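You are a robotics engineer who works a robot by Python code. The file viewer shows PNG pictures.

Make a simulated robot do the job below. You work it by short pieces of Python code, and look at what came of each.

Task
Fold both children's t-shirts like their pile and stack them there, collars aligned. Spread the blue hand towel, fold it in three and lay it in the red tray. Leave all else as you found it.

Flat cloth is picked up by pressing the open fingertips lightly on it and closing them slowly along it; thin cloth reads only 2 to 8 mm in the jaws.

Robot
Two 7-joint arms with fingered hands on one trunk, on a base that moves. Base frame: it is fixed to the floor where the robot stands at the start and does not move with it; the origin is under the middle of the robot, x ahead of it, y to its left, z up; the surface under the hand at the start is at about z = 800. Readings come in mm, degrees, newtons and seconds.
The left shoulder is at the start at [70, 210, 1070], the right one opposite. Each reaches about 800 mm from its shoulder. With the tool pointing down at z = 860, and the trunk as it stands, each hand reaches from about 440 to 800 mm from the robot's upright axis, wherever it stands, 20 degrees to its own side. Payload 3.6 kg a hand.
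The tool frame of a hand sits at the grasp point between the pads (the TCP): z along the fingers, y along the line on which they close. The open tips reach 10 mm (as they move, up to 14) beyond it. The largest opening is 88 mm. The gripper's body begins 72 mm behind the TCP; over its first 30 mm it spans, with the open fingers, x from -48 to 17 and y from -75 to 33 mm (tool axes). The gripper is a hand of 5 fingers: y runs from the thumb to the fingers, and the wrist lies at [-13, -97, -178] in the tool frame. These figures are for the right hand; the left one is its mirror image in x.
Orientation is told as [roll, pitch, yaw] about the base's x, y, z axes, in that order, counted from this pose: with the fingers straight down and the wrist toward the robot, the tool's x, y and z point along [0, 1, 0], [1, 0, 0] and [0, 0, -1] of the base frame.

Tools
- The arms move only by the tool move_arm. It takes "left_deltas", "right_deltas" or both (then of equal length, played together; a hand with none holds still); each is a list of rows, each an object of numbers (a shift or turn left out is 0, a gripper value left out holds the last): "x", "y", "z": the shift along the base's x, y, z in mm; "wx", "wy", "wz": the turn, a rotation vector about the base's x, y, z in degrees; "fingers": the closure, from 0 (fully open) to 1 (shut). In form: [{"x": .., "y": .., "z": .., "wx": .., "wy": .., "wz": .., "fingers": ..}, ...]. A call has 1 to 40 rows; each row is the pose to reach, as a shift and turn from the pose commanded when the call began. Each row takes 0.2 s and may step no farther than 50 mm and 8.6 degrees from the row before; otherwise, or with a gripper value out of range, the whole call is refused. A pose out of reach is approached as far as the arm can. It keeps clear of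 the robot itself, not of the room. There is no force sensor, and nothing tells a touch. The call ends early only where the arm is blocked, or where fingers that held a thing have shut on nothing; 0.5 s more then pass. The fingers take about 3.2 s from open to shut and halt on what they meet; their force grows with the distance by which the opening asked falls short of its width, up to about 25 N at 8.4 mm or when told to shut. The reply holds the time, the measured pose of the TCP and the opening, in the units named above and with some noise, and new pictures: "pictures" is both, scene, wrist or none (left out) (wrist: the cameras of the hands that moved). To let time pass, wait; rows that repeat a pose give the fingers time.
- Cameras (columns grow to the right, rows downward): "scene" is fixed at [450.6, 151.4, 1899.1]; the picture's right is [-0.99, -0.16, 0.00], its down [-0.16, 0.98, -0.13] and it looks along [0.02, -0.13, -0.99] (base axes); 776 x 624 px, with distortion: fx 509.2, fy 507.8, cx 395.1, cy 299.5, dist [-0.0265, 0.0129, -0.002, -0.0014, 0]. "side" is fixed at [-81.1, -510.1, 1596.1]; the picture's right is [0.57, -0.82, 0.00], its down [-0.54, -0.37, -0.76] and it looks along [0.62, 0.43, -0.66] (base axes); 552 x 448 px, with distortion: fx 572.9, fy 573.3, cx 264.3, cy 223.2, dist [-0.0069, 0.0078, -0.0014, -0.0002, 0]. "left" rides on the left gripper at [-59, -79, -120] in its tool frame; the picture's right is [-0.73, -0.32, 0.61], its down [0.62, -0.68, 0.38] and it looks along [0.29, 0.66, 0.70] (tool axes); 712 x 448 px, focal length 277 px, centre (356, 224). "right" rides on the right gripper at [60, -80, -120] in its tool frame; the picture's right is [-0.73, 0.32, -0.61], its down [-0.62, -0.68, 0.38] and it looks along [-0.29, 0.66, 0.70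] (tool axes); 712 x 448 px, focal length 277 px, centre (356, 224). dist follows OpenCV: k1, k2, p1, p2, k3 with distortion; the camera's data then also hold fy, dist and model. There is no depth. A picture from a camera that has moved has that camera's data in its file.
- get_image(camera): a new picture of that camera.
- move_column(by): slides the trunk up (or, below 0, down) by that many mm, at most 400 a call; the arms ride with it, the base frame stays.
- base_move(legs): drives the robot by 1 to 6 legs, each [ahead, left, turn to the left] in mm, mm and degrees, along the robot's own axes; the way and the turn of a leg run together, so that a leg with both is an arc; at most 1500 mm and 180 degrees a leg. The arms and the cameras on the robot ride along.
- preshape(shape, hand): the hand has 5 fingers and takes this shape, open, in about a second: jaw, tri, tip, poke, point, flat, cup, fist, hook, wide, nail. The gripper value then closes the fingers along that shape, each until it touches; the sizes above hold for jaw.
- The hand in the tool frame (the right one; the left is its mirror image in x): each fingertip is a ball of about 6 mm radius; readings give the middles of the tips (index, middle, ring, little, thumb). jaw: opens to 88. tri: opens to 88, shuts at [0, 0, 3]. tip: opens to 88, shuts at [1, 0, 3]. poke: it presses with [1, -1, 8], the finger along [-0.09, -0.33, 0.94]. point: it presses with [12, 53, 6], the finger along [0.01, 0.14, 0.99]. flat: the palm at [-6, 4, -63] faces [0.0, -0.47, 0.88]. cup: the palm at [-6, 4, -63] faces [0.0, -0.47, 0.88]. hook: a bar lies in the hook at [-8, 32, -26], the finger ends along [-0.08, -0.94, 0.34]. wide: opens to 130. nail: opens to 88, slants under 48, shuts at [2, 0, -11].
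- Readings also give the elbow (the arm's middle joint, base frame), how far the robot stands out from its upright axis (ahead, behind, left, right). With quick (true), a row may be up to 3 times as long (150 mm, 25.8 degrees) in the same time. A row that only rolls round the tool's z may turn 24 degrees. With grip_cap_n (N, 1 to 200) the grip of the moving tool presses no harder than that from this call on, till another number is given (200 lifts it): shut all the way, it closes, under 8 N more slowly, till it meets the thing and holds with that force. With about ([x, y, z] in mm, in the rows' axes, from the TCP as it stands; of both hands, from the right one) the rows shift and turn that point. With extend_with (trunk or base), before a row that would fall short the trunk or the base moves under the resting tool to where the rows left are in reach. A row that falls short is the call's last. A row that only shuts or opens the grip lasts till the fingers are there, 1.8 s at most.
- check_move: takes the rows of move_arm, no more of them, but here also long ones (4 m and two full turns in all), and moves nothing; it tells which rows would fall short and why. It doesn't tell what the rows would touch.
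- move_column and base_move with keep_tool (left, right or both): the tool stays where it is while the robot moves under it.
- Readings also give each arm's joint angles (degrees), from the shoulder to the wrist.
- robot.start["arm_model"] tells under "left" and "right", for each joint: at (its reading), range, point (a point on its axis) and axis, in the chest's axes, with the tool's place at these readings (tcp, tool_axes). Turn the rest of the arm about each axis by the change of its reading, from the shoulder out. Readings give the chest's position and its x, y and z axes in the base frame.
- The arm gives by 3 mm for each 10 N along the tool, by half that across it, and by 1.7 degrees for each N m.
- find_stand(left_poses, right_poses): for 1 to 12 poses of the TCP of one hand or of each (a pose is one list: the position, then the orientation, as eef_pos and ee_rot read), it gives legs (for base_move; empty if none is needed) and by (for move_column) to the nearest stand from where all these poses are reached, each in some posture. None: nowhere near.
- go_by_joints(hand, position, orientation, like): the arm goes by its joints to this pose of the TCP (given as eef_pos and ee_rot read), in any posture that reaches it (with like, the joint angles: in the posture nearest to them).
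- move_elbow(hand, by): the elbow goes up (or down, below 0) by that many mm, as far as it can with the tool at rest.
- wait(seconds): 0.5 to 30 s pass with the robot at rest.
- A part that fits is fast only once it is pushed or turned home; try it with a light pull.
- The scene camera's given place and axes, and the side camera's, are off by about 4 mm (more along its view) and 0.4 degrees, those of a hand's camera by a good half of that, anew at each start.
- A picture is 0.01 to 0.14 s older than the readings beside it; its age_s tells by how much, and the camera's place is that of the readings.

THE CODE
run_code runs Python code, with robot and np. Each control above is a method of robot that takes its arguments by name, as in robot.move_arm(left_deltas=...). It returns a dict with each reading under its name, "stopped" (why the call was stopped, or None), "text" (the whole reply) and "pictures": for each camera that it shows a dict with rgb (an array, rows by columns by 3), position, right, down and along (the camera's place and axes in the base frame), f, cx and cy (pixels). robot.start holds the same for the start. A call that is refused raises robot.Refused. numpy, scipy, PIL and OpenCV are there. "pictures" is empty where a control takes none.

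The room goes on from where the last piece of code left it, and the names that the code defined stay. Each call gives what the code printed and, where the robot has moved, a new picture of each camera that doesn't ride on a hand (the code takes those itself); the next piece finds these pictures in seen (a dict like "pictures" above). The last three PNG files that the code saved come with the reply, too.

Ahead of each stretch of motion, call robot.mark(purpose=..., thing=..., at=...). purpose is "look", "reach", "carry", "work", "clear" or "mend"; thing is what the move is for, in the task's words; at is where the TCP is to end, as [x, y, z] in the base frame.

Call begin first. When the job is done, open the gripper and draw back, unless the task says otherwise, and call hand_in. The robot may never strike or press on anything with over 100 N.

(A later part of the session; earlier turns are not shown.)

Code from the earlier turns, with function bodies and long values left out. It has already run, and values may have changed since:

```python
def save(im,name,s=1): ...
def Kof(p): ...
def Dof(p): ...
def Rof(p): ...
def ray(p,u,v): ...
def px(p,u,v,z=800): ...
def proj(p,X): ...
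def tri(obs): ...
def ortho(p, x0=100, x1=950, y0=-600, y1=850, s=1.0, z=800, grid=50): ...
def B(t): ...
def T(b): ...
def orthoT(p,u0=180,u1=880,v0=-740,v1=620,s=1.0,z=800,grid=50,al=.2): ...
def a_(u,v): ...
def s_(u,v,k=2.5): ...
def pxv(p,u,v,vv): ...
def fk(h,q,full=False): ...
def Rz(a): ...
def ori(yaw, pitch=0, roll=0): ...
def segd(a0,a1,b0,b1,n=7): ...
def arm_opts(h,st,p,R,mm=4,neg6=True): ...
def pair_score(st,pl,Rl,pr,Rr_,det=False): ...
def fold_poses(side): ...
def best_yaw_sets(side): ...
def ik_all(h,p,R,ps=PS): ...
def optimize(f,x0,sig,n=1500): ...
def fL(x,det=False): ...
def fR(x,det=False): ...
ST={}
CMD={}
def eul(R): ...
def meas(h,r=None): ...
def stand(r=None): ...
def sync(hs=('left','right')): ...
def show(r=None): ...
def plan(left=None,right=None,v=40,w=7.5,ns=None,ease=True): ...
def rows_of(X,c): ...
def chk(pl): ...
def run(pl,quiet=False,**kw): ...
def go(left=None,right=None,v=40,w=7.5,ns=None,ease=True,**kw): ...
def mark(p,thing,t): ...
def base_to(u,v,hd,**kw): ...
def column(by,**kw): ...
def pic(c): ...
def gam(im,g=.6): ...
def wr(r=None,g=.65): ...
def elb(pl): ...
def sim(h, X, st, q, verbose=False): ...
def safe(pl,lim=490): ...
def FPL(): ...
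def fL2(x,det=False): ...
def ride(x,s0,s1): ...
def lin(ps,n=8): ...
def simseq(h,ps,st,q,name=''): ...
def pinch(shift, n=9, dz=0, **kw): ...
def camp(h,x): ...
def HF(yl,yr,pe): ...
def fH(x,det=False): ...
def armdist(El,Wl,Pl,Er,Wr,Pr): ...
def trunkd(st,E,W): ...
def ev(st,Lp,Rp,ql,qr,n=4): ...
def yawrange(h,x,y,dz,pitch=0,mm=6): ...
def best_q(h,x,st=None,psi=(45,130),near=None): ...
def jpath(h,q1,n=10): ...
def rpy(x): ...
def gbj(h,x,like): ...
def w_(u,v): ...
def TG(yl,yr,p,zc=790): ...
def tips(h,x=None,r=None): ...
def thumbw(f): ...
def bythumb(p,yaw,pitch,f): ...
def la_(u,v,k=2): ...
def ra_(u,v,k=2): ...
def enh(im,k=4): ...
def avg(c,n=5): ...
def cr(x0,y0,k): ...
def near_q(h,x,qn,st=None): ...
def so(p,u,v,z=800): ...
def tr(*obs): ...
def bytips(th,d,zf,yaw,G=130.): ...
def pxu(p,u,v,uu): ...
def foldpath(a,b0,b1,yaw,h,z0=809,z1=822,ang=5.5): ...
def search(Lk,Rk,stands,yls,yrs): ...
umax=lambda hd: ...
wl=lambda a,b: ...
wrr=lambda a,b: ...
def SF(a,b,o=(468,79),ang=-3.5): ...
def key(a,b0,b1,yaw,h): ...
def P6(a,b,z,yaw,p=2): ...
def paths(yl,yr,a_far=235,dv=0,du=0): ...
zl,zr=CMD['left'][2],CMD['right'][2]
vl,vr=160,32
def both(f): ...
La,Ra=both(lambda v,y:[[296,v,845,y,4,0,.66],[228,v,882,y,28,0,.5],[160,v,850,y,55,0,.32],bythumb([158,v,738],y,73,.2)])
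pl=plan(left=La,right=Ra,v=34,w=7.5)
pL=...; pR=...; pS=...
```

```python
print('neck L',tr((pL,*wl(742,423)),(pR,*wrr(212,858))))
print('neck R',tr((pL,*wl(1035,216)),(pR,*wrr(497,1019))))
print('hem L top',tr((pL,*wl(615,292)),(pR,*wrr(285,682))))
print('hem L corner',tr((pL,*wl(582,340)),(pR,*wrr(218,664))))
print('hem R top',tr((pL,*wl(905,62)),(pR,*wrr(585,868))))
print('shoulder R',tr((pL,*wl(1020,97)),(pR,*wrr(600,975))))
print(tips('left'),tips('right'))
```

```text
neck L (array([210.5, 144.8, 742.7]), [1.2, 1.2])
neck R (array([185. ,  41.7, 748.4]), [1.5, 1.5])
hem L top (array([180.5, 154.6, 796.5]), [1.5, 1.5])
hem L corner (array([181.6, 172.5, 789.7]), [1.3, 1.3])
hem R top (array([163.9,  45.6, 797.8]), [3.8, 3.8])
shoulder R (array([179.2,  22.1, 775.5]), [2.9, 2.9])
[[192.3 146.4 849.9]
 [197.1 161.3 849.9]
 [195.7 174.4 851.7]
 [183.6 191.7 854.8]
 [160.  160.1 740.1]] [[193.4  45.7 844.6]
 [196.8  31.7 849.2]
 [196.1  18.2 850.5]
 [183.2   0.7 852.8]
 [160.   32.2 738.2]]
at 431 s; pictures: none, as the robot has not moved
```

```python
vl,vr=159,34
TP=[(178,723,.2),(230,722,.22),(234,741,.28),(222,759,.42),(211,776,.6),(206,789,.74)]
La,Ra=both(lambda v,y:[bythumb([u,v,z],y,73,f) for u,z,f in TP])
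pl=plan(left=La,right=Ra,v=20,w=7.5)
if safe(pl):
    r=run(pl,pictures='wrist'); wr(r); print(tips('left'),tips('right'))
```

```text
left margin 18.0 elbow v 353.0 393.0 z 916.0 wrist u/v 60.0 214.0 218.0 q [   7.   27.  -54.   80. -118.  -56.  144.]
right margin 18.0 elbow v -218.0 -171.0 z 913.0 wrist u/v 60.0 -25.0 -21.0 q [  15.   18.  -65.   74. -113.  -58.  139.]
check: 14 rows; every row is in reach
t 434.8 stopped None stand [-291.3   67.8   -2.2 1202.1]
  left [210.6 158.3 814.3 -14.   73.    0.1] err [0.6 0.3 2.6] gap 33.7 q [   5   27  -52   82 -120  -55  144] elb [-163.  393.  921.]
  right [210.2  35.  813.   13.7  72.9   0.3] err [0.3 0.  1.3] gap 33.4 q [  17   20  -69   76 -109  -60  136] elb [-135. -227.  920.]
[[218.4 151.6 833.3]
 [221.3 165.5 834.8]
 [221.9 179.2 833.6]
 [215.9 193.9 837.9]
 [205.8 158.8 792.4]] [[217.7  42.2 833.1]
 [222.5  27.1 833.4]
 [222.8  14.2 834.1]
 [216.6  -0.8 840. ]
 [206.7  33.8 789.1]]
at 436 s; pictures: scene, side, w.png
```

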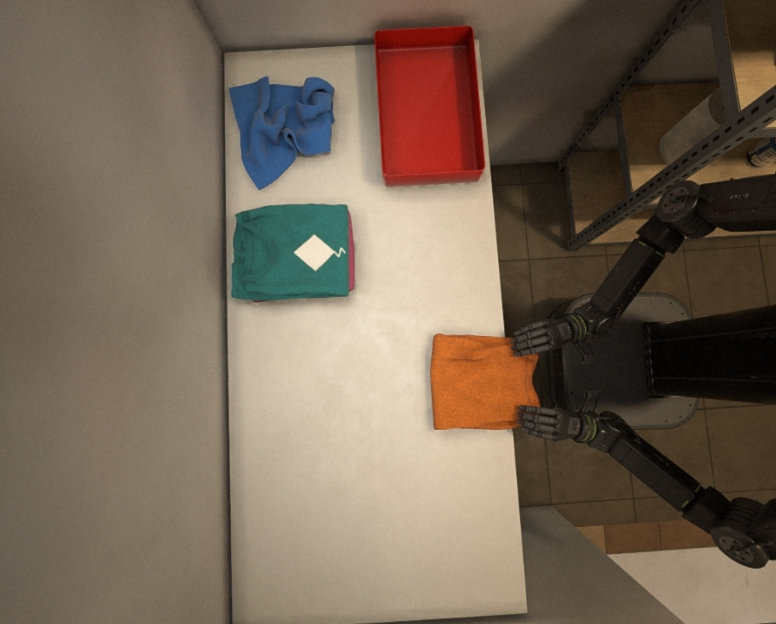

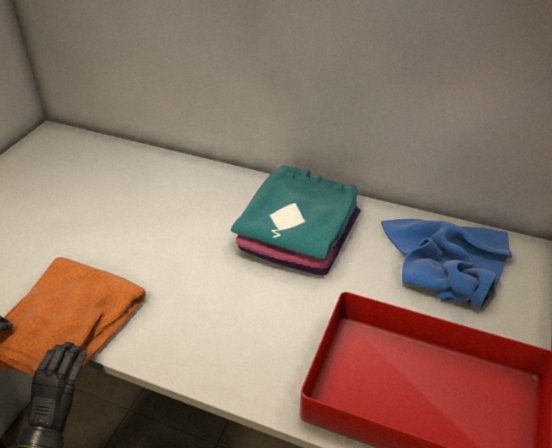

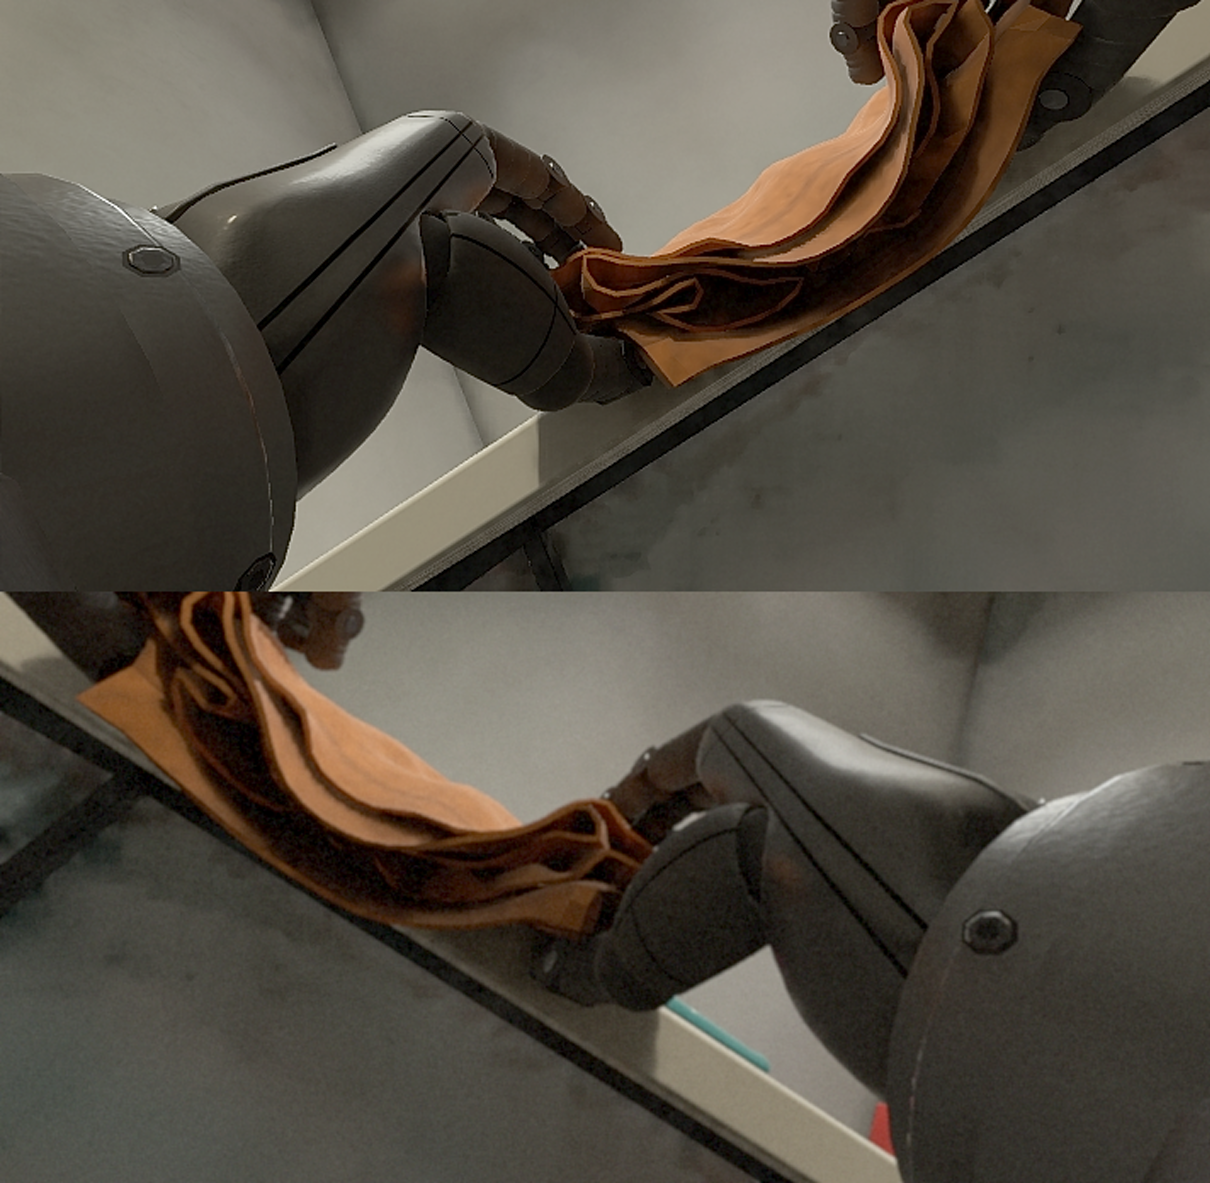

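```python
L,R_=CMD['left'].copy(),CMD['right'].copy(); L[6]=R_[6]=1; L[2]-=2; R_[2]-=1
mark('carry','orange t-shirt',[270,96,1080])
r=go(left=[L],right=[R_],ns=[5],ease=False,grip_cap_n=15); print(r['left_fingertips'],r['right_fingertips'])
La,Ra=both(lambda v,y:[[216,v,845,y,68,0,1],[250,v,940,y,50,0,1],[275,v,1082,y,30,0,1]])
La[1][2]+=3; La[2][2]+=6
pl=plan(left=La,right=Ra,v=[18,28,32],w=6)
if min(r['left_finger_gap'],r['right_finger_gap'])>4 and safe(pl):
    r=run(pl,pictures='wrist'); wr(r)
```

```text
t 438.2 stopped None stand [-291.3   67.8   -2.2 1202.1]
  left [210.2 158.  812.5 -14.   73.    0.1] err [0.2 0.  2.8] gap 11.7 q [   5   27  -52   82 -120  -55  144] elb [-163.  392.  920.]
  right [210.1  35.3 812.5  13.6  73.    0.4] err [0.1 0.3 1.8] gap 10.1 q [  17   20  -69   75 -109  -61  137] elb [-134. -226.  920.]
[[-5.0, 12.1, 3.4], [9.1, 9.9, 3.3], [21.9, 6.6, 1.4], [36.0, 8.1, -9.5], [-1.3, -5.2, -0.2]] [[6.5, 10.5, 3.2], [-8.4, 10.4, 2.7], [-23.4, 7.7, 0.9], [-36.0, 8.1, -8.9], [2.3, -6.3, -0.3]]
left margin 7.0 elbow v 397.0 468.0 z 924.0 wrist u/v 110.0 213.0 220.0 q [ 53.  42. -49. 124.  21. -74.  52.]
right margin 3.0 elbow v -284.0 -230.0 z 924.0 wrist u/v 110.0 -27.0 -20.0 q [ 56.  25. -54. 117.  14. -78.  50.]
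check: 12 rows; every row is in reach
t 442.2 stopped None stand [-291.3   67.8   -2.2 1201.8]
  left [ 275.6  159.1 1090.9  -14.3   29.9   -0. ] err [0.6 0.1 2.9] gap 2.4 q [ 48  38 -42 126  20 -78  46] elb [   0.  441. 1049.]
  right [ 275.3   34.4 1083.9   14.2   30.1    0.1] err [0.3 0.4 1.9] gap 4.4 q [ 53  23 -50 119  12 -80  47] elb [  12. -253. 1041.]
at 443 s; pictures: scene, side, w.png
```

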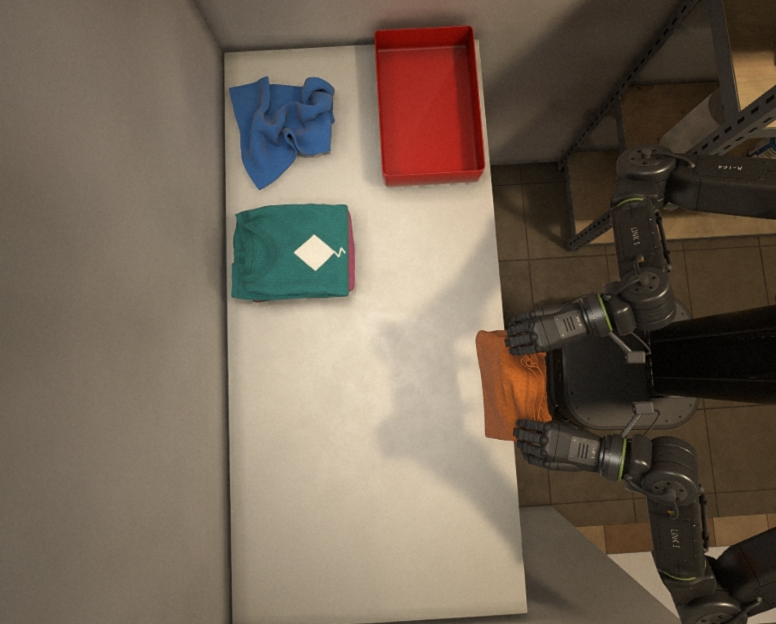

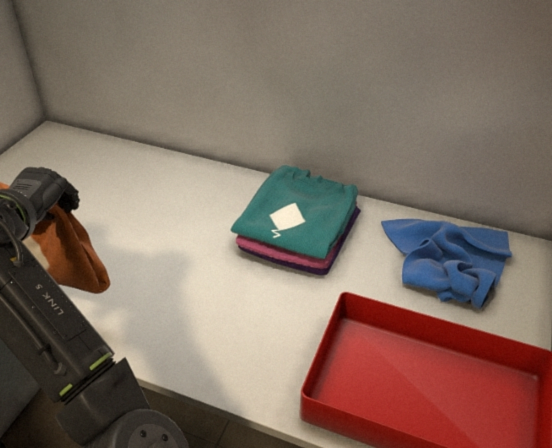

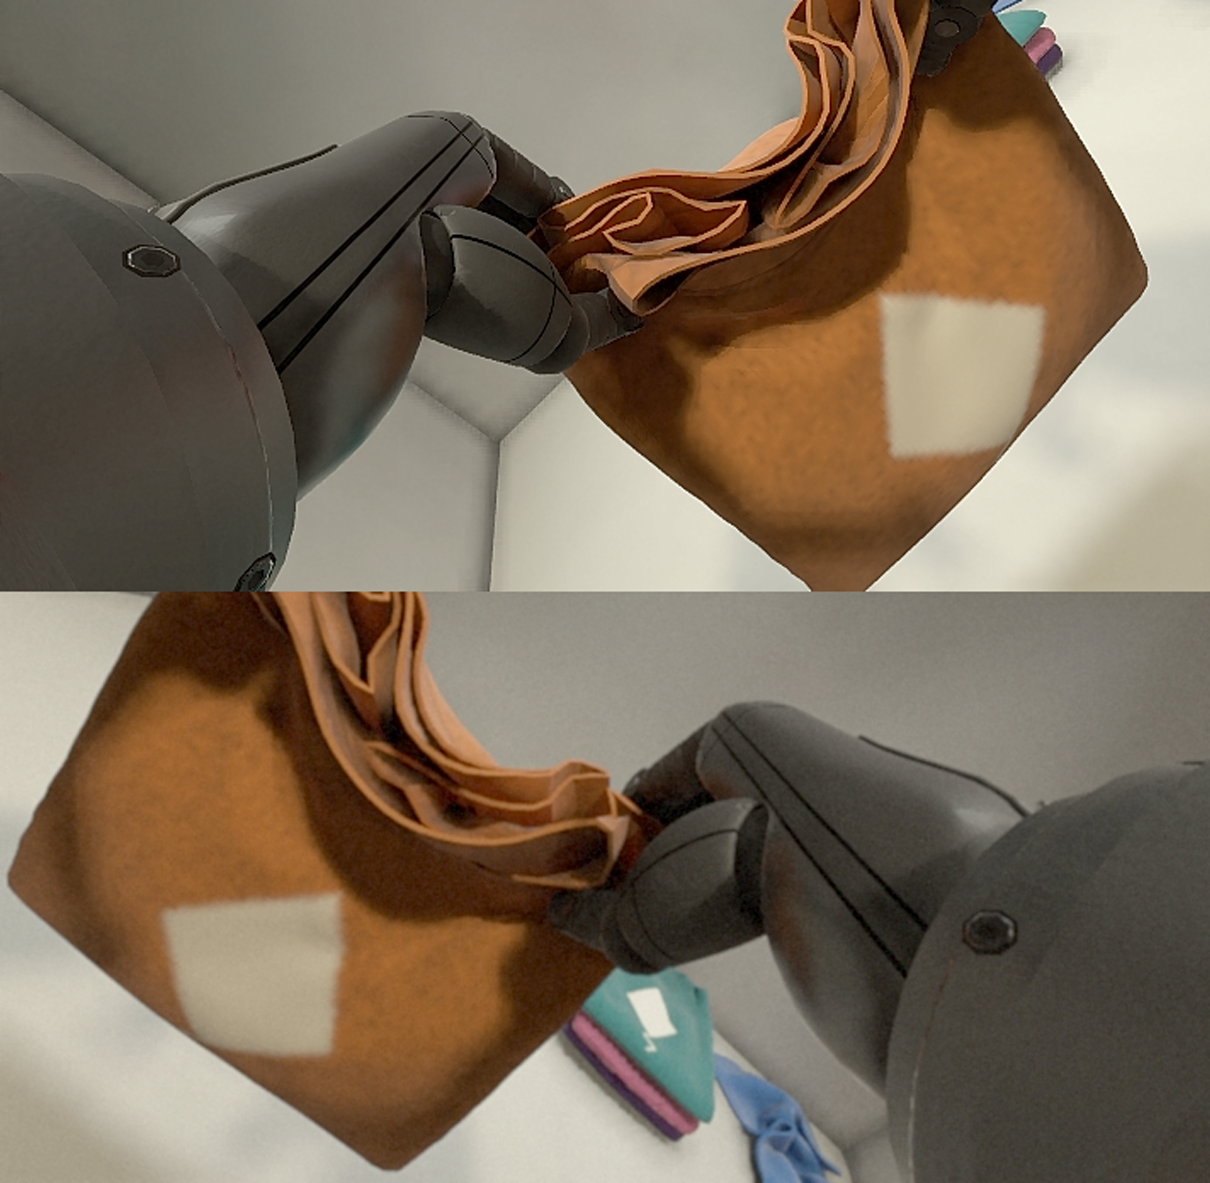

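```python
pL=avg('left',3); pR=avg('right',3); pS=avg('scene',4); pD=avg('side',4)
print('bottom R',tr((pS,478,333),(pD,106,289)),tr((pL,*wl(1147,280)),(pR,*wrr(395,1168))))
print('bottom L',tr((pS,486,435),(pR,*wrr(10,880))))
print('teal near L',tr((pS,349,296),(pD,232,231)),'near R',tr((pS,346,206),(pD,325,257)),'far L',tr((pS,233,298),(pD,281,166)))
save(orthoT(pS,500,850,-350,-50,3,z=855,grid=25),'a.png'); save(enh(pD['rgb'][150:290,215:375],6),'b.png')
```

```text
bottom R (array([304.2,  -3.8, 903.5]), [3.6, 3.6]) (array([281.5,   2.6, 923.6]), [1.3, 1.3])
bottom L (array([295. , 203.4, 881.3]), [12.2, 12.2])
teal near L (array([ 561.5, -102.5,  850.3]), [2.1, 2.1]) near R (array([ 559. , -294.9,  853.7]), [0.8, 0.8]) far L (array([ 803.6, -111.2,  849. ]), [2.4, 2.4])
at 445 s; pictures: a.png, b.png
```

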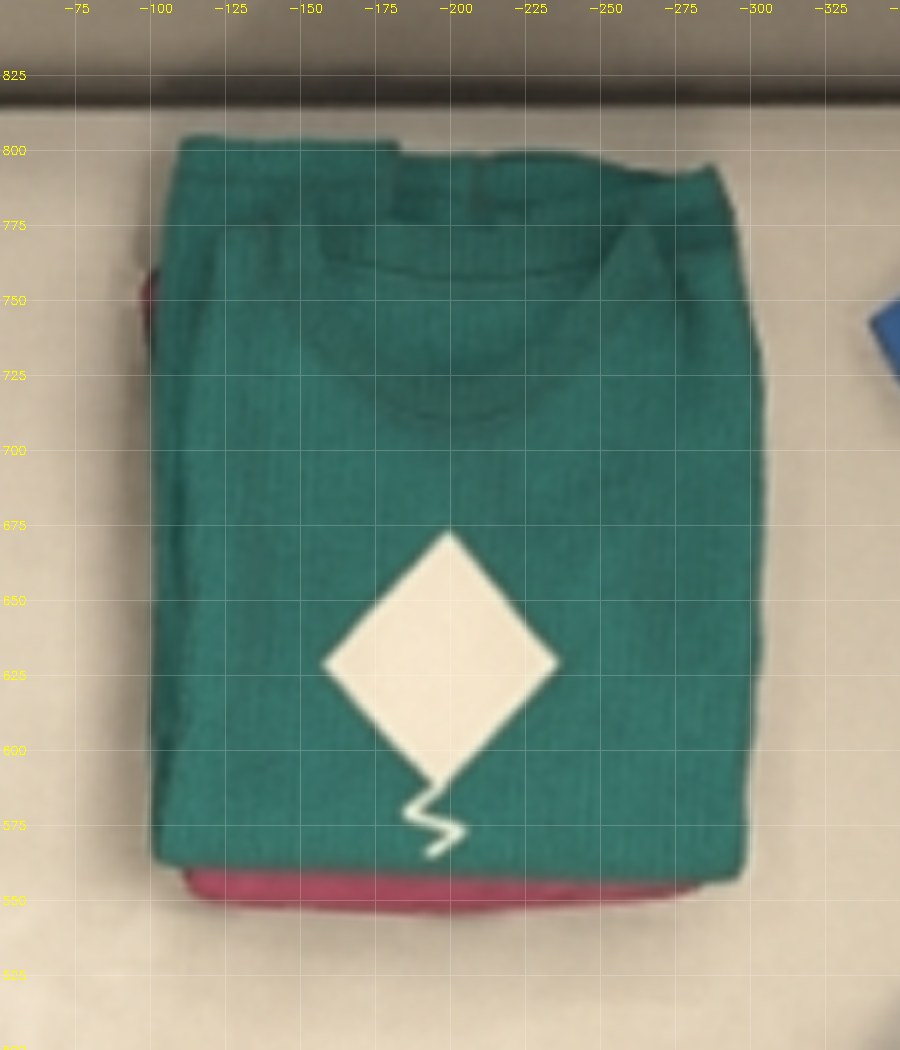

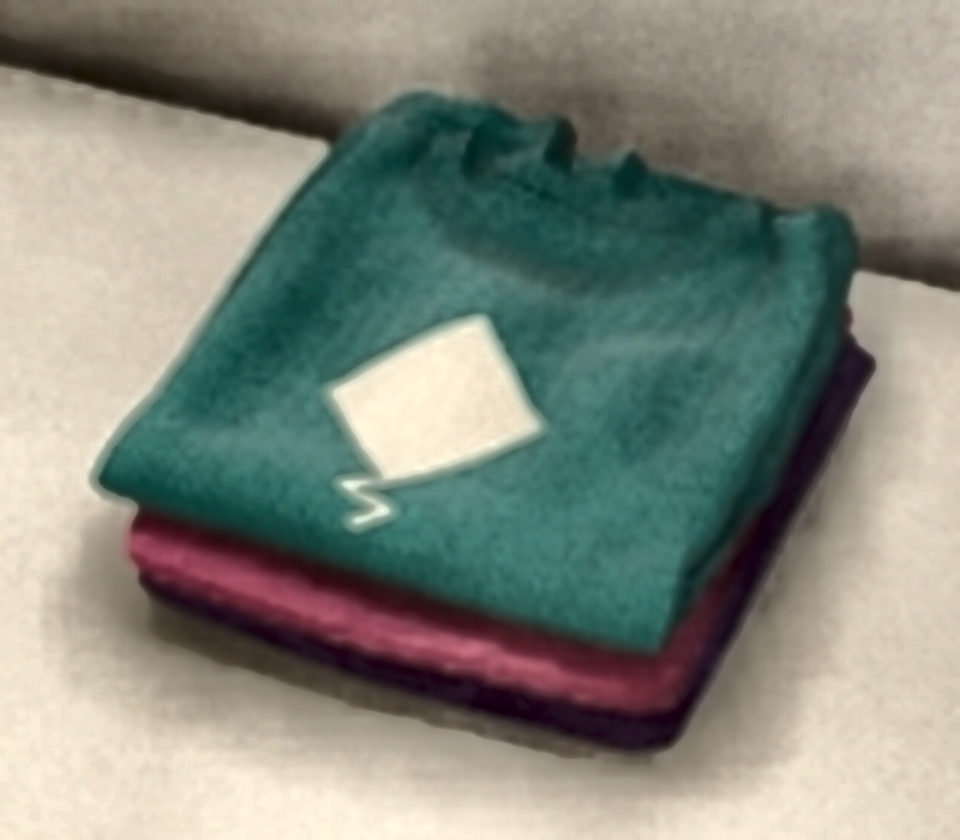

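```python
s0=stand(); ql=ST['r']['left_joint angles']; qr=ST['r']['right_joint angles']
LP=[(540,1088,34),(546,1052,30),(592,1034,26),(658,992,18),(712,933,10),(733,901,6),(741,889,4)]
def pile_paths(LP):
    return [[u+(2 if z>950 else 4),-136,z+(3 if z>950 else 0),-16,p,0,1] for u,z,p in LP],[[u,-266,z,16,p,0,1] for u,z,p in LP]
Lp,Rp=pile_paths(LP)
for st in [np.array([49,-100,-5,s0[3]]),np.array([49,-100,-10,s0[3]]),np.array([35,-100,-8,s0[3]])]:
    la=ride(Lp[0],st,s0); ra=ride(Rp[0],st,s0)
    e=ev(s0,[CMD['left'],la],[CMD['right'],ra],ql,qr,n=6); print(st,la.round(),ra.round(),e and e[:2])
    e2=ev(st,Lp,Rp,e[2],e[3],n=3); print('   ',e2)
```

```text
[  49.  -100.    -5.  1201.8] [ 203.   56. 1091.  -13.   34.    0.    1.] [ 207.  -74. 1088.   19.   34.    0.    1.] (np.float64(0.5550472550668246), {'ml': 0, 'mr': 2, 'wall': 52, 'arm': 128, 'trunk': 140, 'low': 122})
    (np.float64(1.8033902877532029), {'ml': 1, 'mr': 7, 'wall': 115, 'arm': 109, 'trunk': 140, 'low': 113}, array([  88.62944299,    5.20599893, -122.9129356 ,   51.08886364,   73.61909416,  -32.97832729,   56.66065168]), array([ 57.95950649,  14.36545096, -48.07742913,  53.52305148,  42.35781448, -53.36627551,   5.77649144]))
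[  49.  -100.   -10.  1201.8] [ 202.   99. 1091.   -8.   34.    0.    1.] [ 218.  -30. 1088.   24.   34.    0.    1.] (np.float64(0.4164149303730511), {'ml': 0, 'mr': 2, 'wall': 39, 'arm': 128, 'trunk': 134, 'low': 125})
    (np.float64(1.3743769143478346), {'ml': 1, 'mr': 11, 'wall': 117, 'arm': 109, 'trunk': 134, 'low': 117}, array([  93.1215905 ,   12.40204377, -129.21133931,   60.45807395,   69.45318064,  -31.43197119,   67.49149624]), array([ 62.41684334,   5.60674969, -51.32103822,  42.4710345 ,  45.36928265, -49.73180119,   1.15265156]))
[  35.  -100.    -8.  1201.8] [ 217.   83. 1091.  -10.   34.    0.    1.] [ 228.  -46. 1088.   22.   34.    0.    1.] (np.float64(0.5130723799638872), {'ml': 0, 'mr': 2, 'wall': 50, 'arm': 128, 'trunk': 150, 'low': 126})
    (np.float64(0.52931508012243), {'ml': 0, 'mr': 12, 'wall': 119, 'arm': 109, 'trunk': 150, 'low': 118}, array([  86.24544535,    9.71115625, -116.98306314,   50.27822951,   70.45138334,  -35.04515356,   53.6876934 ]), array([ 63.92886329,   5.71141132, -50.47469847,  37.74273164,  47.04853748, -48.19999332,  -1.3442508 ]))
at 445 s; pictures: none, as the robot has not moved
```

```python
show()
```

```text
t 442.2 stopped None stand [-291.3   67.8   -2.2 1201.8]
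  left [ 275.6  159.1 1090.9  -14.3   29.9   -0. ] err [0.6 0.1 2.9] gap 2.4 q [ 48  38 -42 126  20 -78  46] elb [   0.  441. 1049.]
  right [ 275.3   34.4 1083.9   14.2   30.1    0.1] err [0.3 0.4 1.9] gap 4.4 q [ 53  23 -50 119  12 -80  47] elb [  12. -253. 1041.]
at 445 s; pictures: none, as the robot has not moved
```

```python
pS=avg('scene',4); pD=avg('side',3)
save(orthoT(pS,z=800,s=.9),'a.png'); save(pD['rgb'],'b.png',2); wr()
print(CMD)
ql=np.array(ST['r']['left_joint angles']); qr=np.array(ST['r']['right_joint angles'])
s0=stand()
for LP in ([(540,1088,45),(546,1052,40),(592,1034,30),(658,992,18),(712,933,10),(733,901,6),(741,889,4)],
           [(560,1092,38),(566,1052,34),(600,1030,27),(658,992,18),(712,933,10),(733,901,6),(741,889,4)]):
    for st in [(49,-100,-5,1202),(46,-100,-8,1202),(44,-110,-10,1202),(49,-130,-5,1202),(49,-100,-5,1250),(49,-160,-5,1230),(54,-200,0,1230)]:
        Lp,Rp=pile_paths(LP); e=ev(np.array(st,float),Lp,Rp,ql,qr); print(st,e if e is None else (round(e[0],1),e[1],e[2].round(),e[3].round()))
```

```text
{'left': array([ 275.,  159., 1088.,  -14.,   30.,    0.,    1.]), 'right': array([ 275.,   34., 1082.,   14.,   30.,    0.,    1.])}
(49, -100, -5, 1202) (np.float64(0.1), {'ml': 0, 'mr': 5, 'wall': 80, 'arm': 109, 'trunk': 84, 'low': 53}, array([ 54.,  -1., -37.,  51.,  16., -59.,  21.]), array([ 62.,  17., -60.,  53.,  50., -49.,  11.]))
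(46, -100, -8, 1202) (np.float64(0.0), {'ml': 0, 'mr': 8, 'wall': 81, 'arm': 109, 'trunk': 72, 'low': 49}, array([ 50.,  -2., -25.,  56.,   8., -63.,  15.]), array([ 65.,  11., -62.,  45.,  53., -47.,   7.]))
(44, -110, -10, 1202) (np.float64(0.0), {'ml': 0, 'mr': 10, 'wall': 92, 'arm': 109, 'trunk': 53, 'low': 45}, array([ 46.,  -4., -12.,  60.,   1., -65.,   8.]), array([ 65.,   4., -58.,  39.,  50., -47.,   2.]))
(49, -130, -5, 1202) (np.float64(0.8), {'ml': 0, 'mr': 5, 'wall': 78, 'arm': 109, 'trunk': 94, 'low': 65}, array([ 54.,   5., -41.,  56.,  21., -60.,  22.]), array([ 61.,  13., -56.,  53.,  44., -52.,  12.]))
(49, -100, -5, 1250) (np.float64(4.5), {'ml': 4, 'mr': 8, 'wall': 84, 'arm': 109, 'trunk': 95, 'low': 118}, array([ 56.,   0., -49.,  42.,  22., -49.,  26.]), array([ 60.,  14., -61.,  45.,  51., -42.,   7.]))
(49, -160, -5, 1230) (np.float64(5.1), {'ml': 5, 'mr': 7, 'wall': 63, 'arm': 109, 'trunk': 103, 'low': 118}, array([ 55.,  12., -51.,  56.,  29., -54.,  25.]), array([ 60.,   8., -58.,  47.,  42., -47.,  14.]))
(54, -200, 0, 1230) (np.float64(4.5), {'ml': 4, 'mr': 4, 'wall': 45, 'arm': 109, 'trunk': 106, 'low': 118}, array([ 56.,  10., -52.,  54.,  32., -52.,  20.]), array([ 57.,  13., -57.,  56.,  35., -51.,  23.]))
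(49, -100, -5, 1202) (np.float64(0.6), {'ml': 0, 'mr': 10, 'wall': 85, 'arm': 109, 'trunk': 18, 'low': 34}, array([ 50., -10., -16.,  51.,  -0., -61.,   9.]), array([ 62.,  17., -60.,  53.,  50., -49.,  11.]))
(46, -100, -8, 1202) (np.float64(1.2), {'ml': 1, 'mr': 13, 'wall': 87, 'arm': 109, 'trunk': 0, 'low': 30}, array([ 47., -10.,  -9.,  56.,  -4., -63.,   6.]), array([ 65.,  11., -62.,  45.,  53., -47.,   7.]))
(44, -110, -10, 1202) (np.float64(0.3), {'ml': 0, 'mr': 15, 'wall': 99, 'arm': 109, 'trunk': -1, 'low': 27}, array([ 45.,  -7.,  -7.,  60.,  -3., -65.,   4.]), array([ 65.,   4., -58.,  39.,  50., -47.,   2.]))
(49, -130, -5, 1202) (np.float64(0.0), {'ml': 0, 'mr': 10, 'wall': 85, 'arm': 109, 'trunk': 18, 'low': 30}, array([ 47.,  -7., -14.,  56.,   2., -63.,   6.]), array([ 61.,  13., -56.,  53.,  44., -52.,  12.]))
(49, -100, -5, 1250) (np.float64(0.5), {'ml': 0, 'mr': 12, 'wall': 88, 'arm': 109, 'trunk': 115, 'low': 128}, array([ 56.,   0., -49.,  42.,  22., -49.,  26.]), array([ 60.,  14., -61.,  45.,  51., -42.,   7.]))
(49, -160, -5, 1230) (np.float64(1.6), {'ml': 1, 'mr': 11, 'wall': 72, 'arm': 109, 'trunk': 126, 'low': 127}, array([ 55.,  12., -51.,  56.,  29., -54.,  25.]), array([ 60.,   8., -58.,  47.,  42., -47.,  14.]))
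(54, -200, 0, 1230) (np.float64(7.2), {'ml': 7, 'mr': 7, 'wall': 55, 'arm': 109, 'trunk': 133, 'low': 146}, array([ 58.,  12., -57.,  54.,  36., -51.,  23.]), array([ 57.,  13., -57.,  56.,  35., -51.,  23.]))
at 445 s; pictures: a.png, b.png, w.png
```

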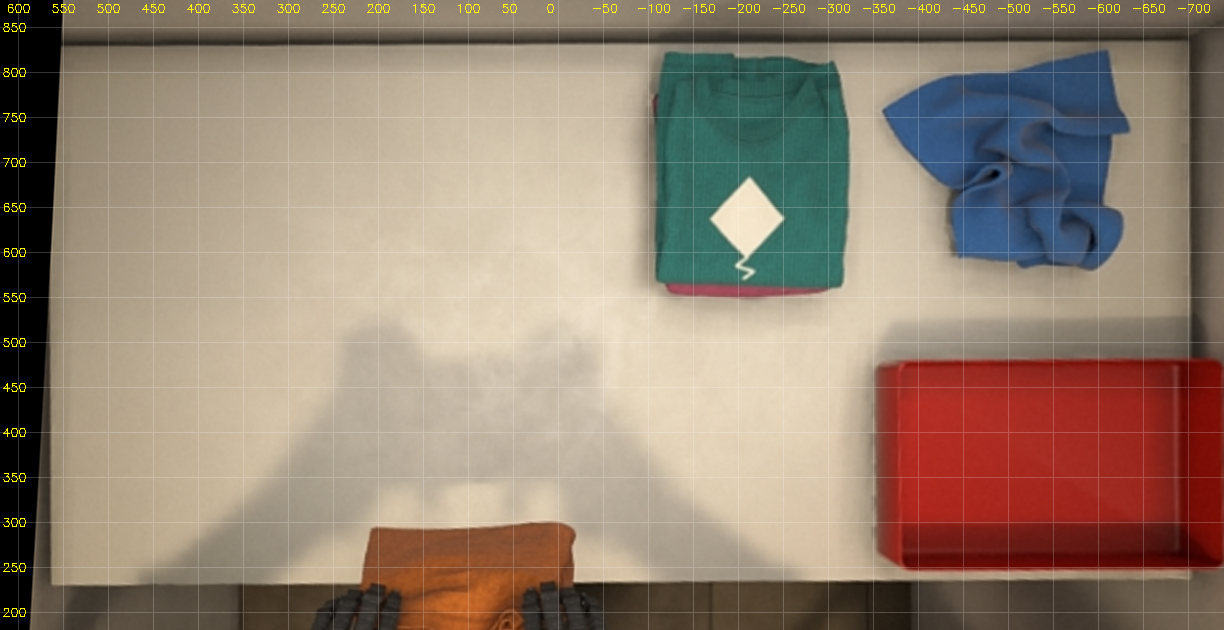

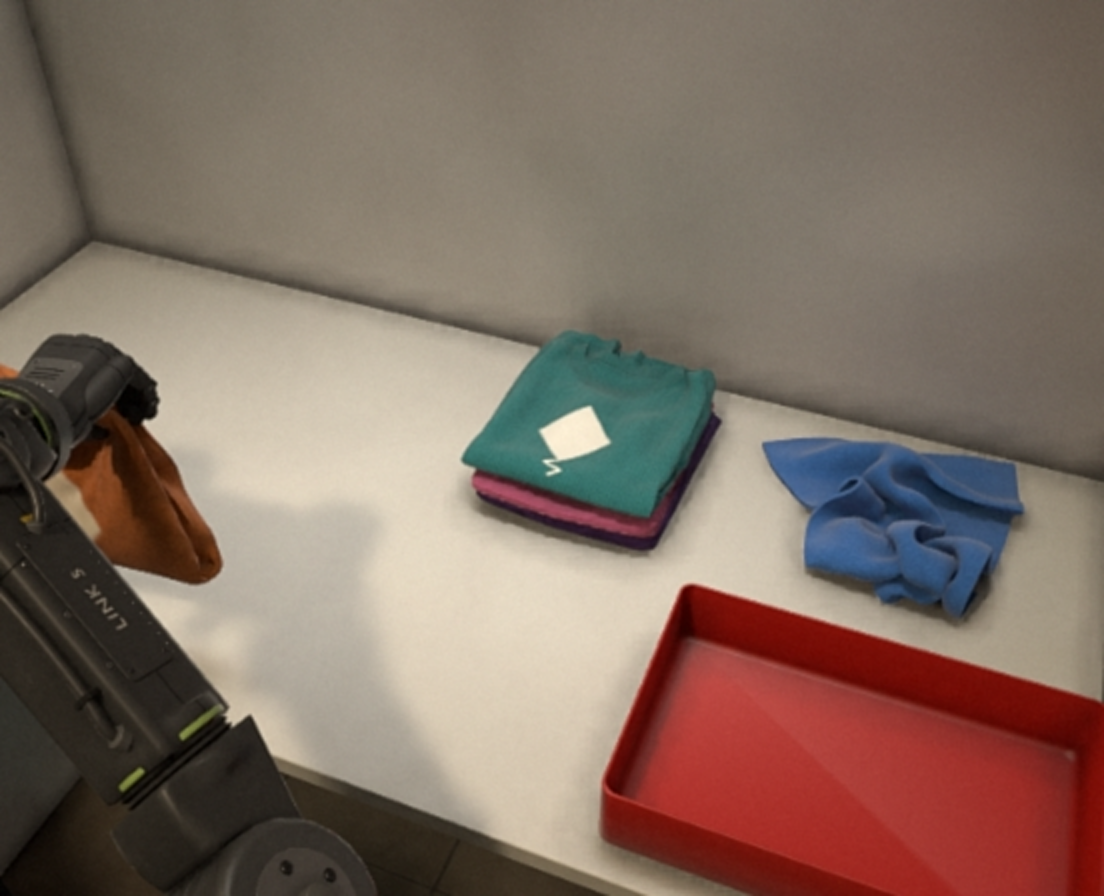

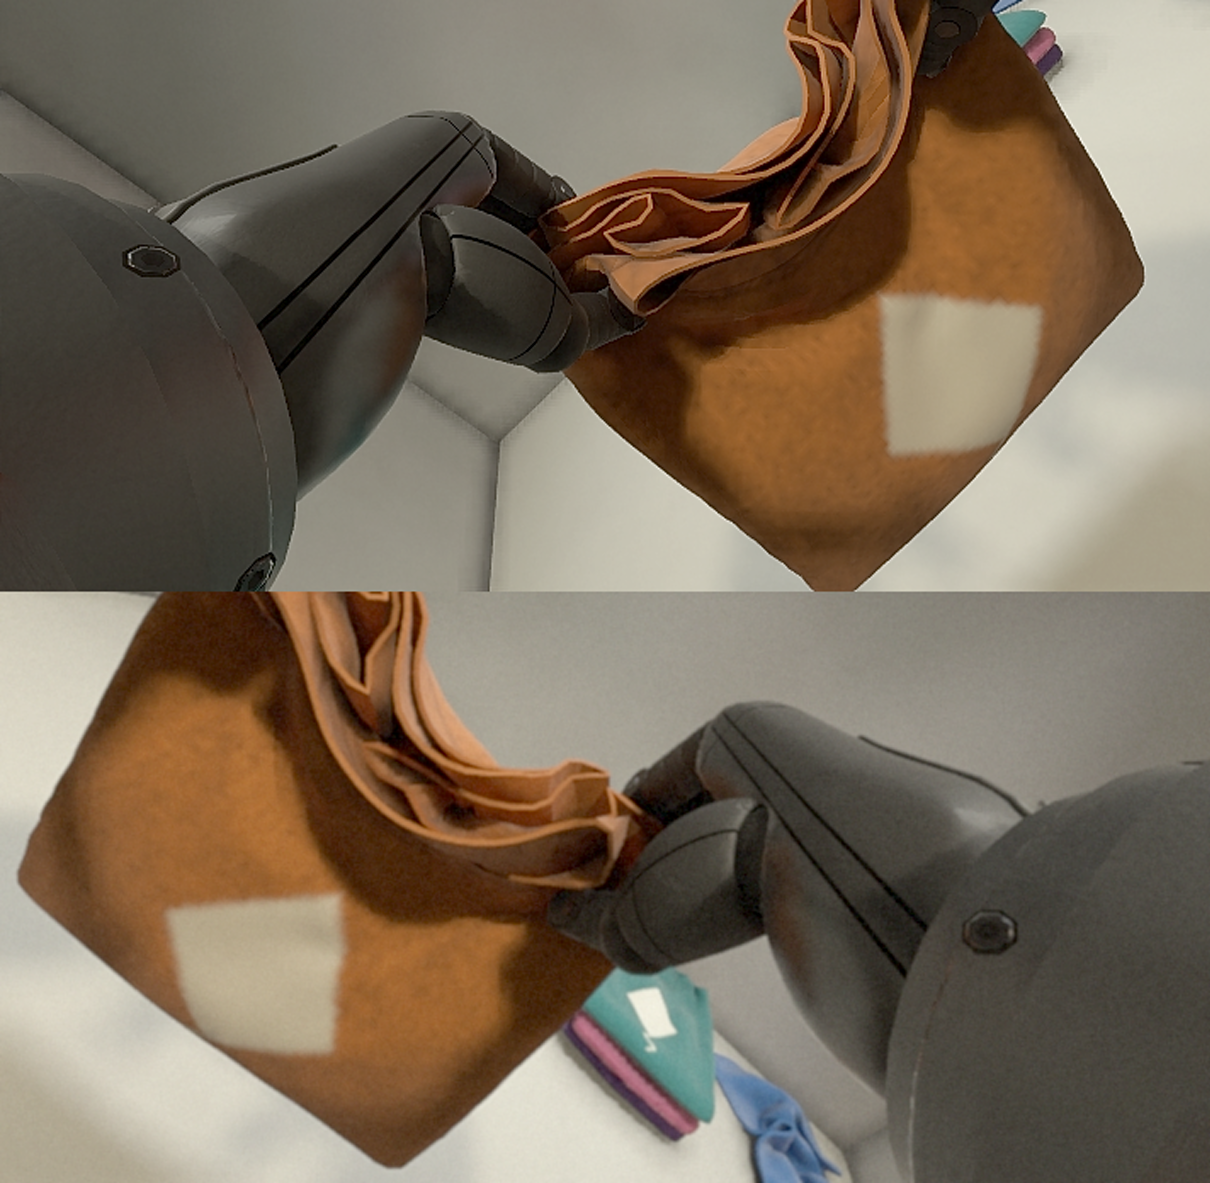

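```python
LP=[(548,1070,40),(550,1050,38),(592,1034,30),(658,992,18),(712,933,10),(733,901,6),(741,889,4)]
for st in [(50,-130,-5,1202),(50,-130,-5,1240),(50,-140,-4,1240),(50,-160,-4,1240),(52,-170,-3,1240),(54,-200,0,1230),(54,-200,0,1202),(54,-200,0,1245),(50,-160,-4,1255)]:
    st=np.array(st,float);Lp,Rp=pile_paths(LP); l0=ride(CMD['left'],s0,st); r0=ride(CMD['right'],s0,st)
    e=ev(st,Lp,Rp,ql,qr); e2=ev(st,[l0]+Lp,[r0]+Rp,ql,qr); print(st,l0[:4].round(),r0[:4].round(),e if e is None else (round(e[0],1),e[1],e[2].round(),e[3].round()),e2[1])
```

```text
[  50. -130.   -5. 1202.] [ 620.  -67. 1088.  -17.] [ 614. -191. 1082.   11.] (np.float64(0.7), {'ml': 0, 'mr': 7, 'wall': 67, 'arm': 109, 'trunk': 89, 'low': 53}, array([ 52.,   3., -35.,  57.,  17., -61.,  19.]), array([ 63.,  15., -62.,  53.,  47., -50.,  15.])) {'ml': 0, 'mr': 2, 'wall': 99, 'arm': 109, 'trunk': 89, 'low': 53}
[  50. -130.   -5. 1240.] [ 620.  -67. 1126.  -17.] [ 614. -191. 1120.   11.] (np.float64(3.3), {'ml': 3, 'mr': 10, 'wall': 68, 'arm': 109, 'trunk': 110, 'low': 129}, array([ 56.,   7., -53.,  51.,  27., -52.,  28.]), array([ 61.,  12., -62.,  47.,  48., -44.,  12.])) {'ml': 1, 'mr': 2, 'wall': 100, 'arm': 109, 'trunk': 116, 'low': 127}
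[  50. -140.   -4. 1240.] [ 619.  -67. 1126.  -16.] [ 615. -192. 1120.   12.] (np.float64(4.7), {'ml': 4, 'mr': 9, 'wall': 62, 'arm': 109, 'trunk': 110, 'low': 128}, array([ 56.,   7., -53.,  51.,  28., -52.,  26.]), array([ 60.,  13., -62.,  49.,  46., -45.,  15.])) {'ml': 3, 'mr': 2, 'wall': 93, 'arm': 109, 'trunk': 117, 'low': 127}
[  50. -160.   -4. 1240.] [ 619.  -87. 1126.  -16.] [ 615. -212. 1120.   12.] (np.float64(7.0), {'ml': 6, 'mr': 10, 'wall': 67, 'arm': 109, 'trunk': 109, 'low': 127}, array([ 55.,  10., -52.,  53.,  29., -52.,  25.]), array([ 59.,   9., -58.,  48.,  41., -47.,  14.])) {'ml': 5, 'mr': 2, 'wall': 82, 'arm': 109, 'trunk': 116, 'low': 127}
[  52. -170.   -3. 1240.] [ 619.  -87. 1126.  -15.] [ 618. -212. 1120.   13.] (np.float64(8.2), {'ml': 8, 'mr': 9, 'wall': 61, 'arm': 109, 'trunk': 109, 'low': 127}, array([ 55.,  10., -52.,  54.,  29., -52.,  24.]), array([ 58.,  10., -58.,  50.,  39., -48.,  17.])) {'ml': 5, 'mr': 2, 'wall': 77, 'arm': 109, 'trunk': 116, 'low': 127}
[  54. -200.    0. 1230.] [ 616.  -87. 1116.  -12.] [ 621. -212. 1110.   16.] (np.float64(7.3), {'ml': 7, 'mr': 7, 'wall': 49, 'arm': 109, 'trunk': 119, 'low': 139}, array([ 58.,  12., -57.,  54.,  36., -51.,  23.]), array([ 57.,  13., -57.,  56.,  35., -51.,  23.])) {'ml': 5, 'mr': 2, 'wall': 63, 'arm': 109, 'trunk': 112, 'low': 119}
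[  54. -200.    0. 1202.] [ 616.  -87. 1088.  -12.] [ 621. -212. 1082.   16.] (np.float64(5.7), {'ml': 6, 'mr': 5, 'wall': 52, 'arm': 109, 'trunk': 123, 'low': 120}, array([ 59.,  13., -57.,  58.,  36., -55.,  23.]), array([ 59.,  14., -56.,  60.,  36., -55.,  24.])) {'ml': 5, 'mr': 2, 'wall': 67, 'arm': 109, 'trunk': 118, 'low': 99}
[  54. -200.    0. 1245.] [ 616.  -87. 1131.  -12.] [ 621. -212. 1125.   16.] (np.float64(8.4), {'ml': 8, 'mr': 8, 'wall': 48, 'arm': 109, 'trunk': 112, 'low': 131}, array([ 55.,   9., -52.,  51.,  32., -50.,  19.]), array([ 56.,  12., -58.,  54.,  35., -49.,  23.])) {'ml': 5, 'mr': 2, 'wall': 62, 'arm': 109, 'trunk': 109, 'low': 130}
[  50. -160.   -4. 1255.] [ 619.  -87. 1141.  -16.] [ 615. -212. 1135.   12.] (np.float64(9.3), {'ml': 9, 'mr': 11, 'wall': 67, 'arm': 109, 'trunk': 107, 'low': 138}, array([ 54.,   9., -52.,  51.,  29., -50.,  24.]), array([ 58.,   8., -58.,  45.,  41., -44.,  13.])) {'ml': 5, 'mr': 2, 'wall': 82, 'arm': 109, 'trunk': 114, 'low': 138}
at 445 s; pictures: none, as the robot has not moved
```

```python
print(ST['r']['text'])
save(gam(pS['rgb']),'a.png',1.6)
save(gam(orthoT(pS,u0=-700,u1=900,v0=-1000,v1=800,s=.6,z=100,grid=100)),'b.png')
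```

```text
time: 442.2
left_eef_pos: [236.1, 213.3, 1090.9]
left_ee_rot: [0.0, -29.9, -2.2]
left_finger_gap: 2.4
left_shape: wide
left_fingertips: [[-3.9, 9.7, 3.8], [10.6, 7.8, 3.4], [22.8, 1.3, 1.3], [34.7, 2.9, -9.9], [-0.6, -6.4, 1.9]]
left_joint angles: [48.5, 37.7, -42.0, 125.6, 20.0, -77.5, 46.2]
left_elbow: [-92.0, 431.0, 1049.0]
right_eef_pos: [262.0, 91.3, 1083.9]
right_ee_rot: [0.1, -30.1, 26.3]
right_finger_gap: 4.4
right_shape: wide
right_fingertips: [[3.6, 9.8, 4.2], [-10.2, 7.8, 3.0], [-23.6, 3.1, 1.1], [-35.8, 3.4, -10.8], [1.3, -7.6, 1.5]]
right_joint angles: [52.7, 23.4, -50.4, 118.6, 12.5, -79.7, 47.1]
right_elbow: [65.0, -245.0, 1041.0]
left joints allow a turn about the tool's z of: [220.0, -10.0]
right joints allow a turn about the tool's z of: [0.0, -220.0]
trunk travel left (down, up): [-738.0, 202.0]
robot x, y, heading: [-299.0, 5.2, 9.9]
stands out: [600.0, 270.0, 460.0, 380.0]
chest position: [-293.4, 8.2, 1201.8]
chest axes: [[0.9847, 0.174, -0.003], [-0.174, 0.9847, -0.0004], [0.0029, 0.0009, 1.0]]
at 445 s; pictures: a.png, b.png
```

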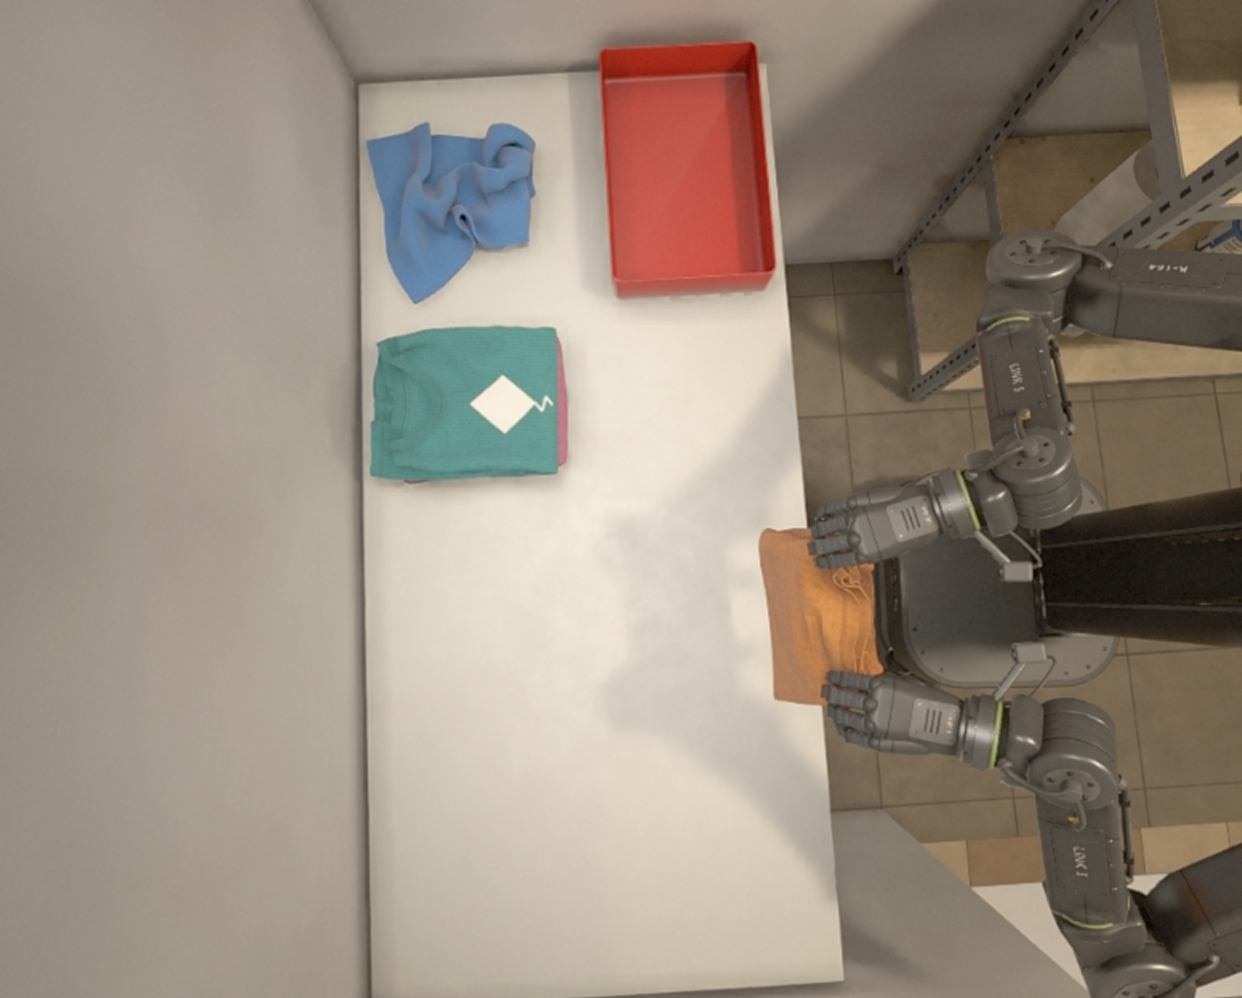

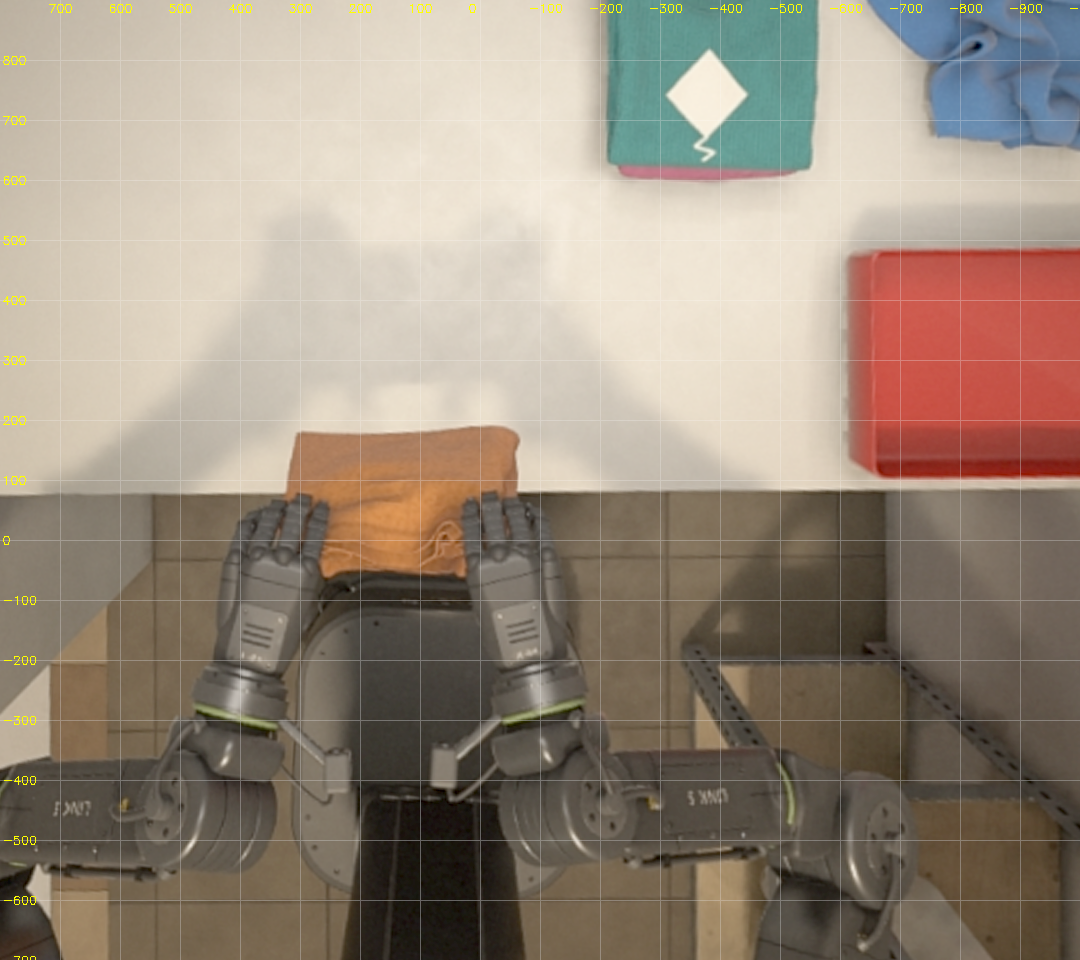

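```python
mark('carry','orange t-shirt',[619,-130,1125])
column(38)
r=base_to(50,-138,-4)
pS=avg('scene',3); pD=avg('side',3)
save(orthoT(pS,u0=400,u1=880,v0=-450,v1=100,z=860,s=2),'a.png'); save(pD['rgb'],'b.png',2); wr()
```

```text
t 445.9 stopped None stand [-291.3   67.8   -2.2 1238.9]
  left [ 275.8  159.  1128.7  -14.3   29.9   -0.1] err [0. 0. 0.] gap 2.2 q [ 49  38 -42 126  20 -78  46] elb [   1.  442. 1087.]
  right [ 275.4   34.1 1121.1   14.2   30.1    0.1] err [0. 0. 0.] gap 4.4 q [ 52  23 -50 119  12 -80  47] elb [  12. -253. 1077.]
t 449.4 stopped None stand [  57.  -138.1   -3.8 1238.9]
  left [ 628.6  -68.5 1128.7  -16.2   29.9    0. ] err [0. 0. 0.] gap 2.2 q [ 49  38 -42 126  20 -78  46] elb [ 363.  224. 1087.]
  right [ 624.2 -192.7 1120.8   12.3   30.1    0.1] err [0. 0. 0.] gap 4.4 q [ 53  23 -50 119  12 -80  47] elb [ 350. -471. 1077.]
at 451 s; pictures: scene, side, a.png, b.png, w.png
```

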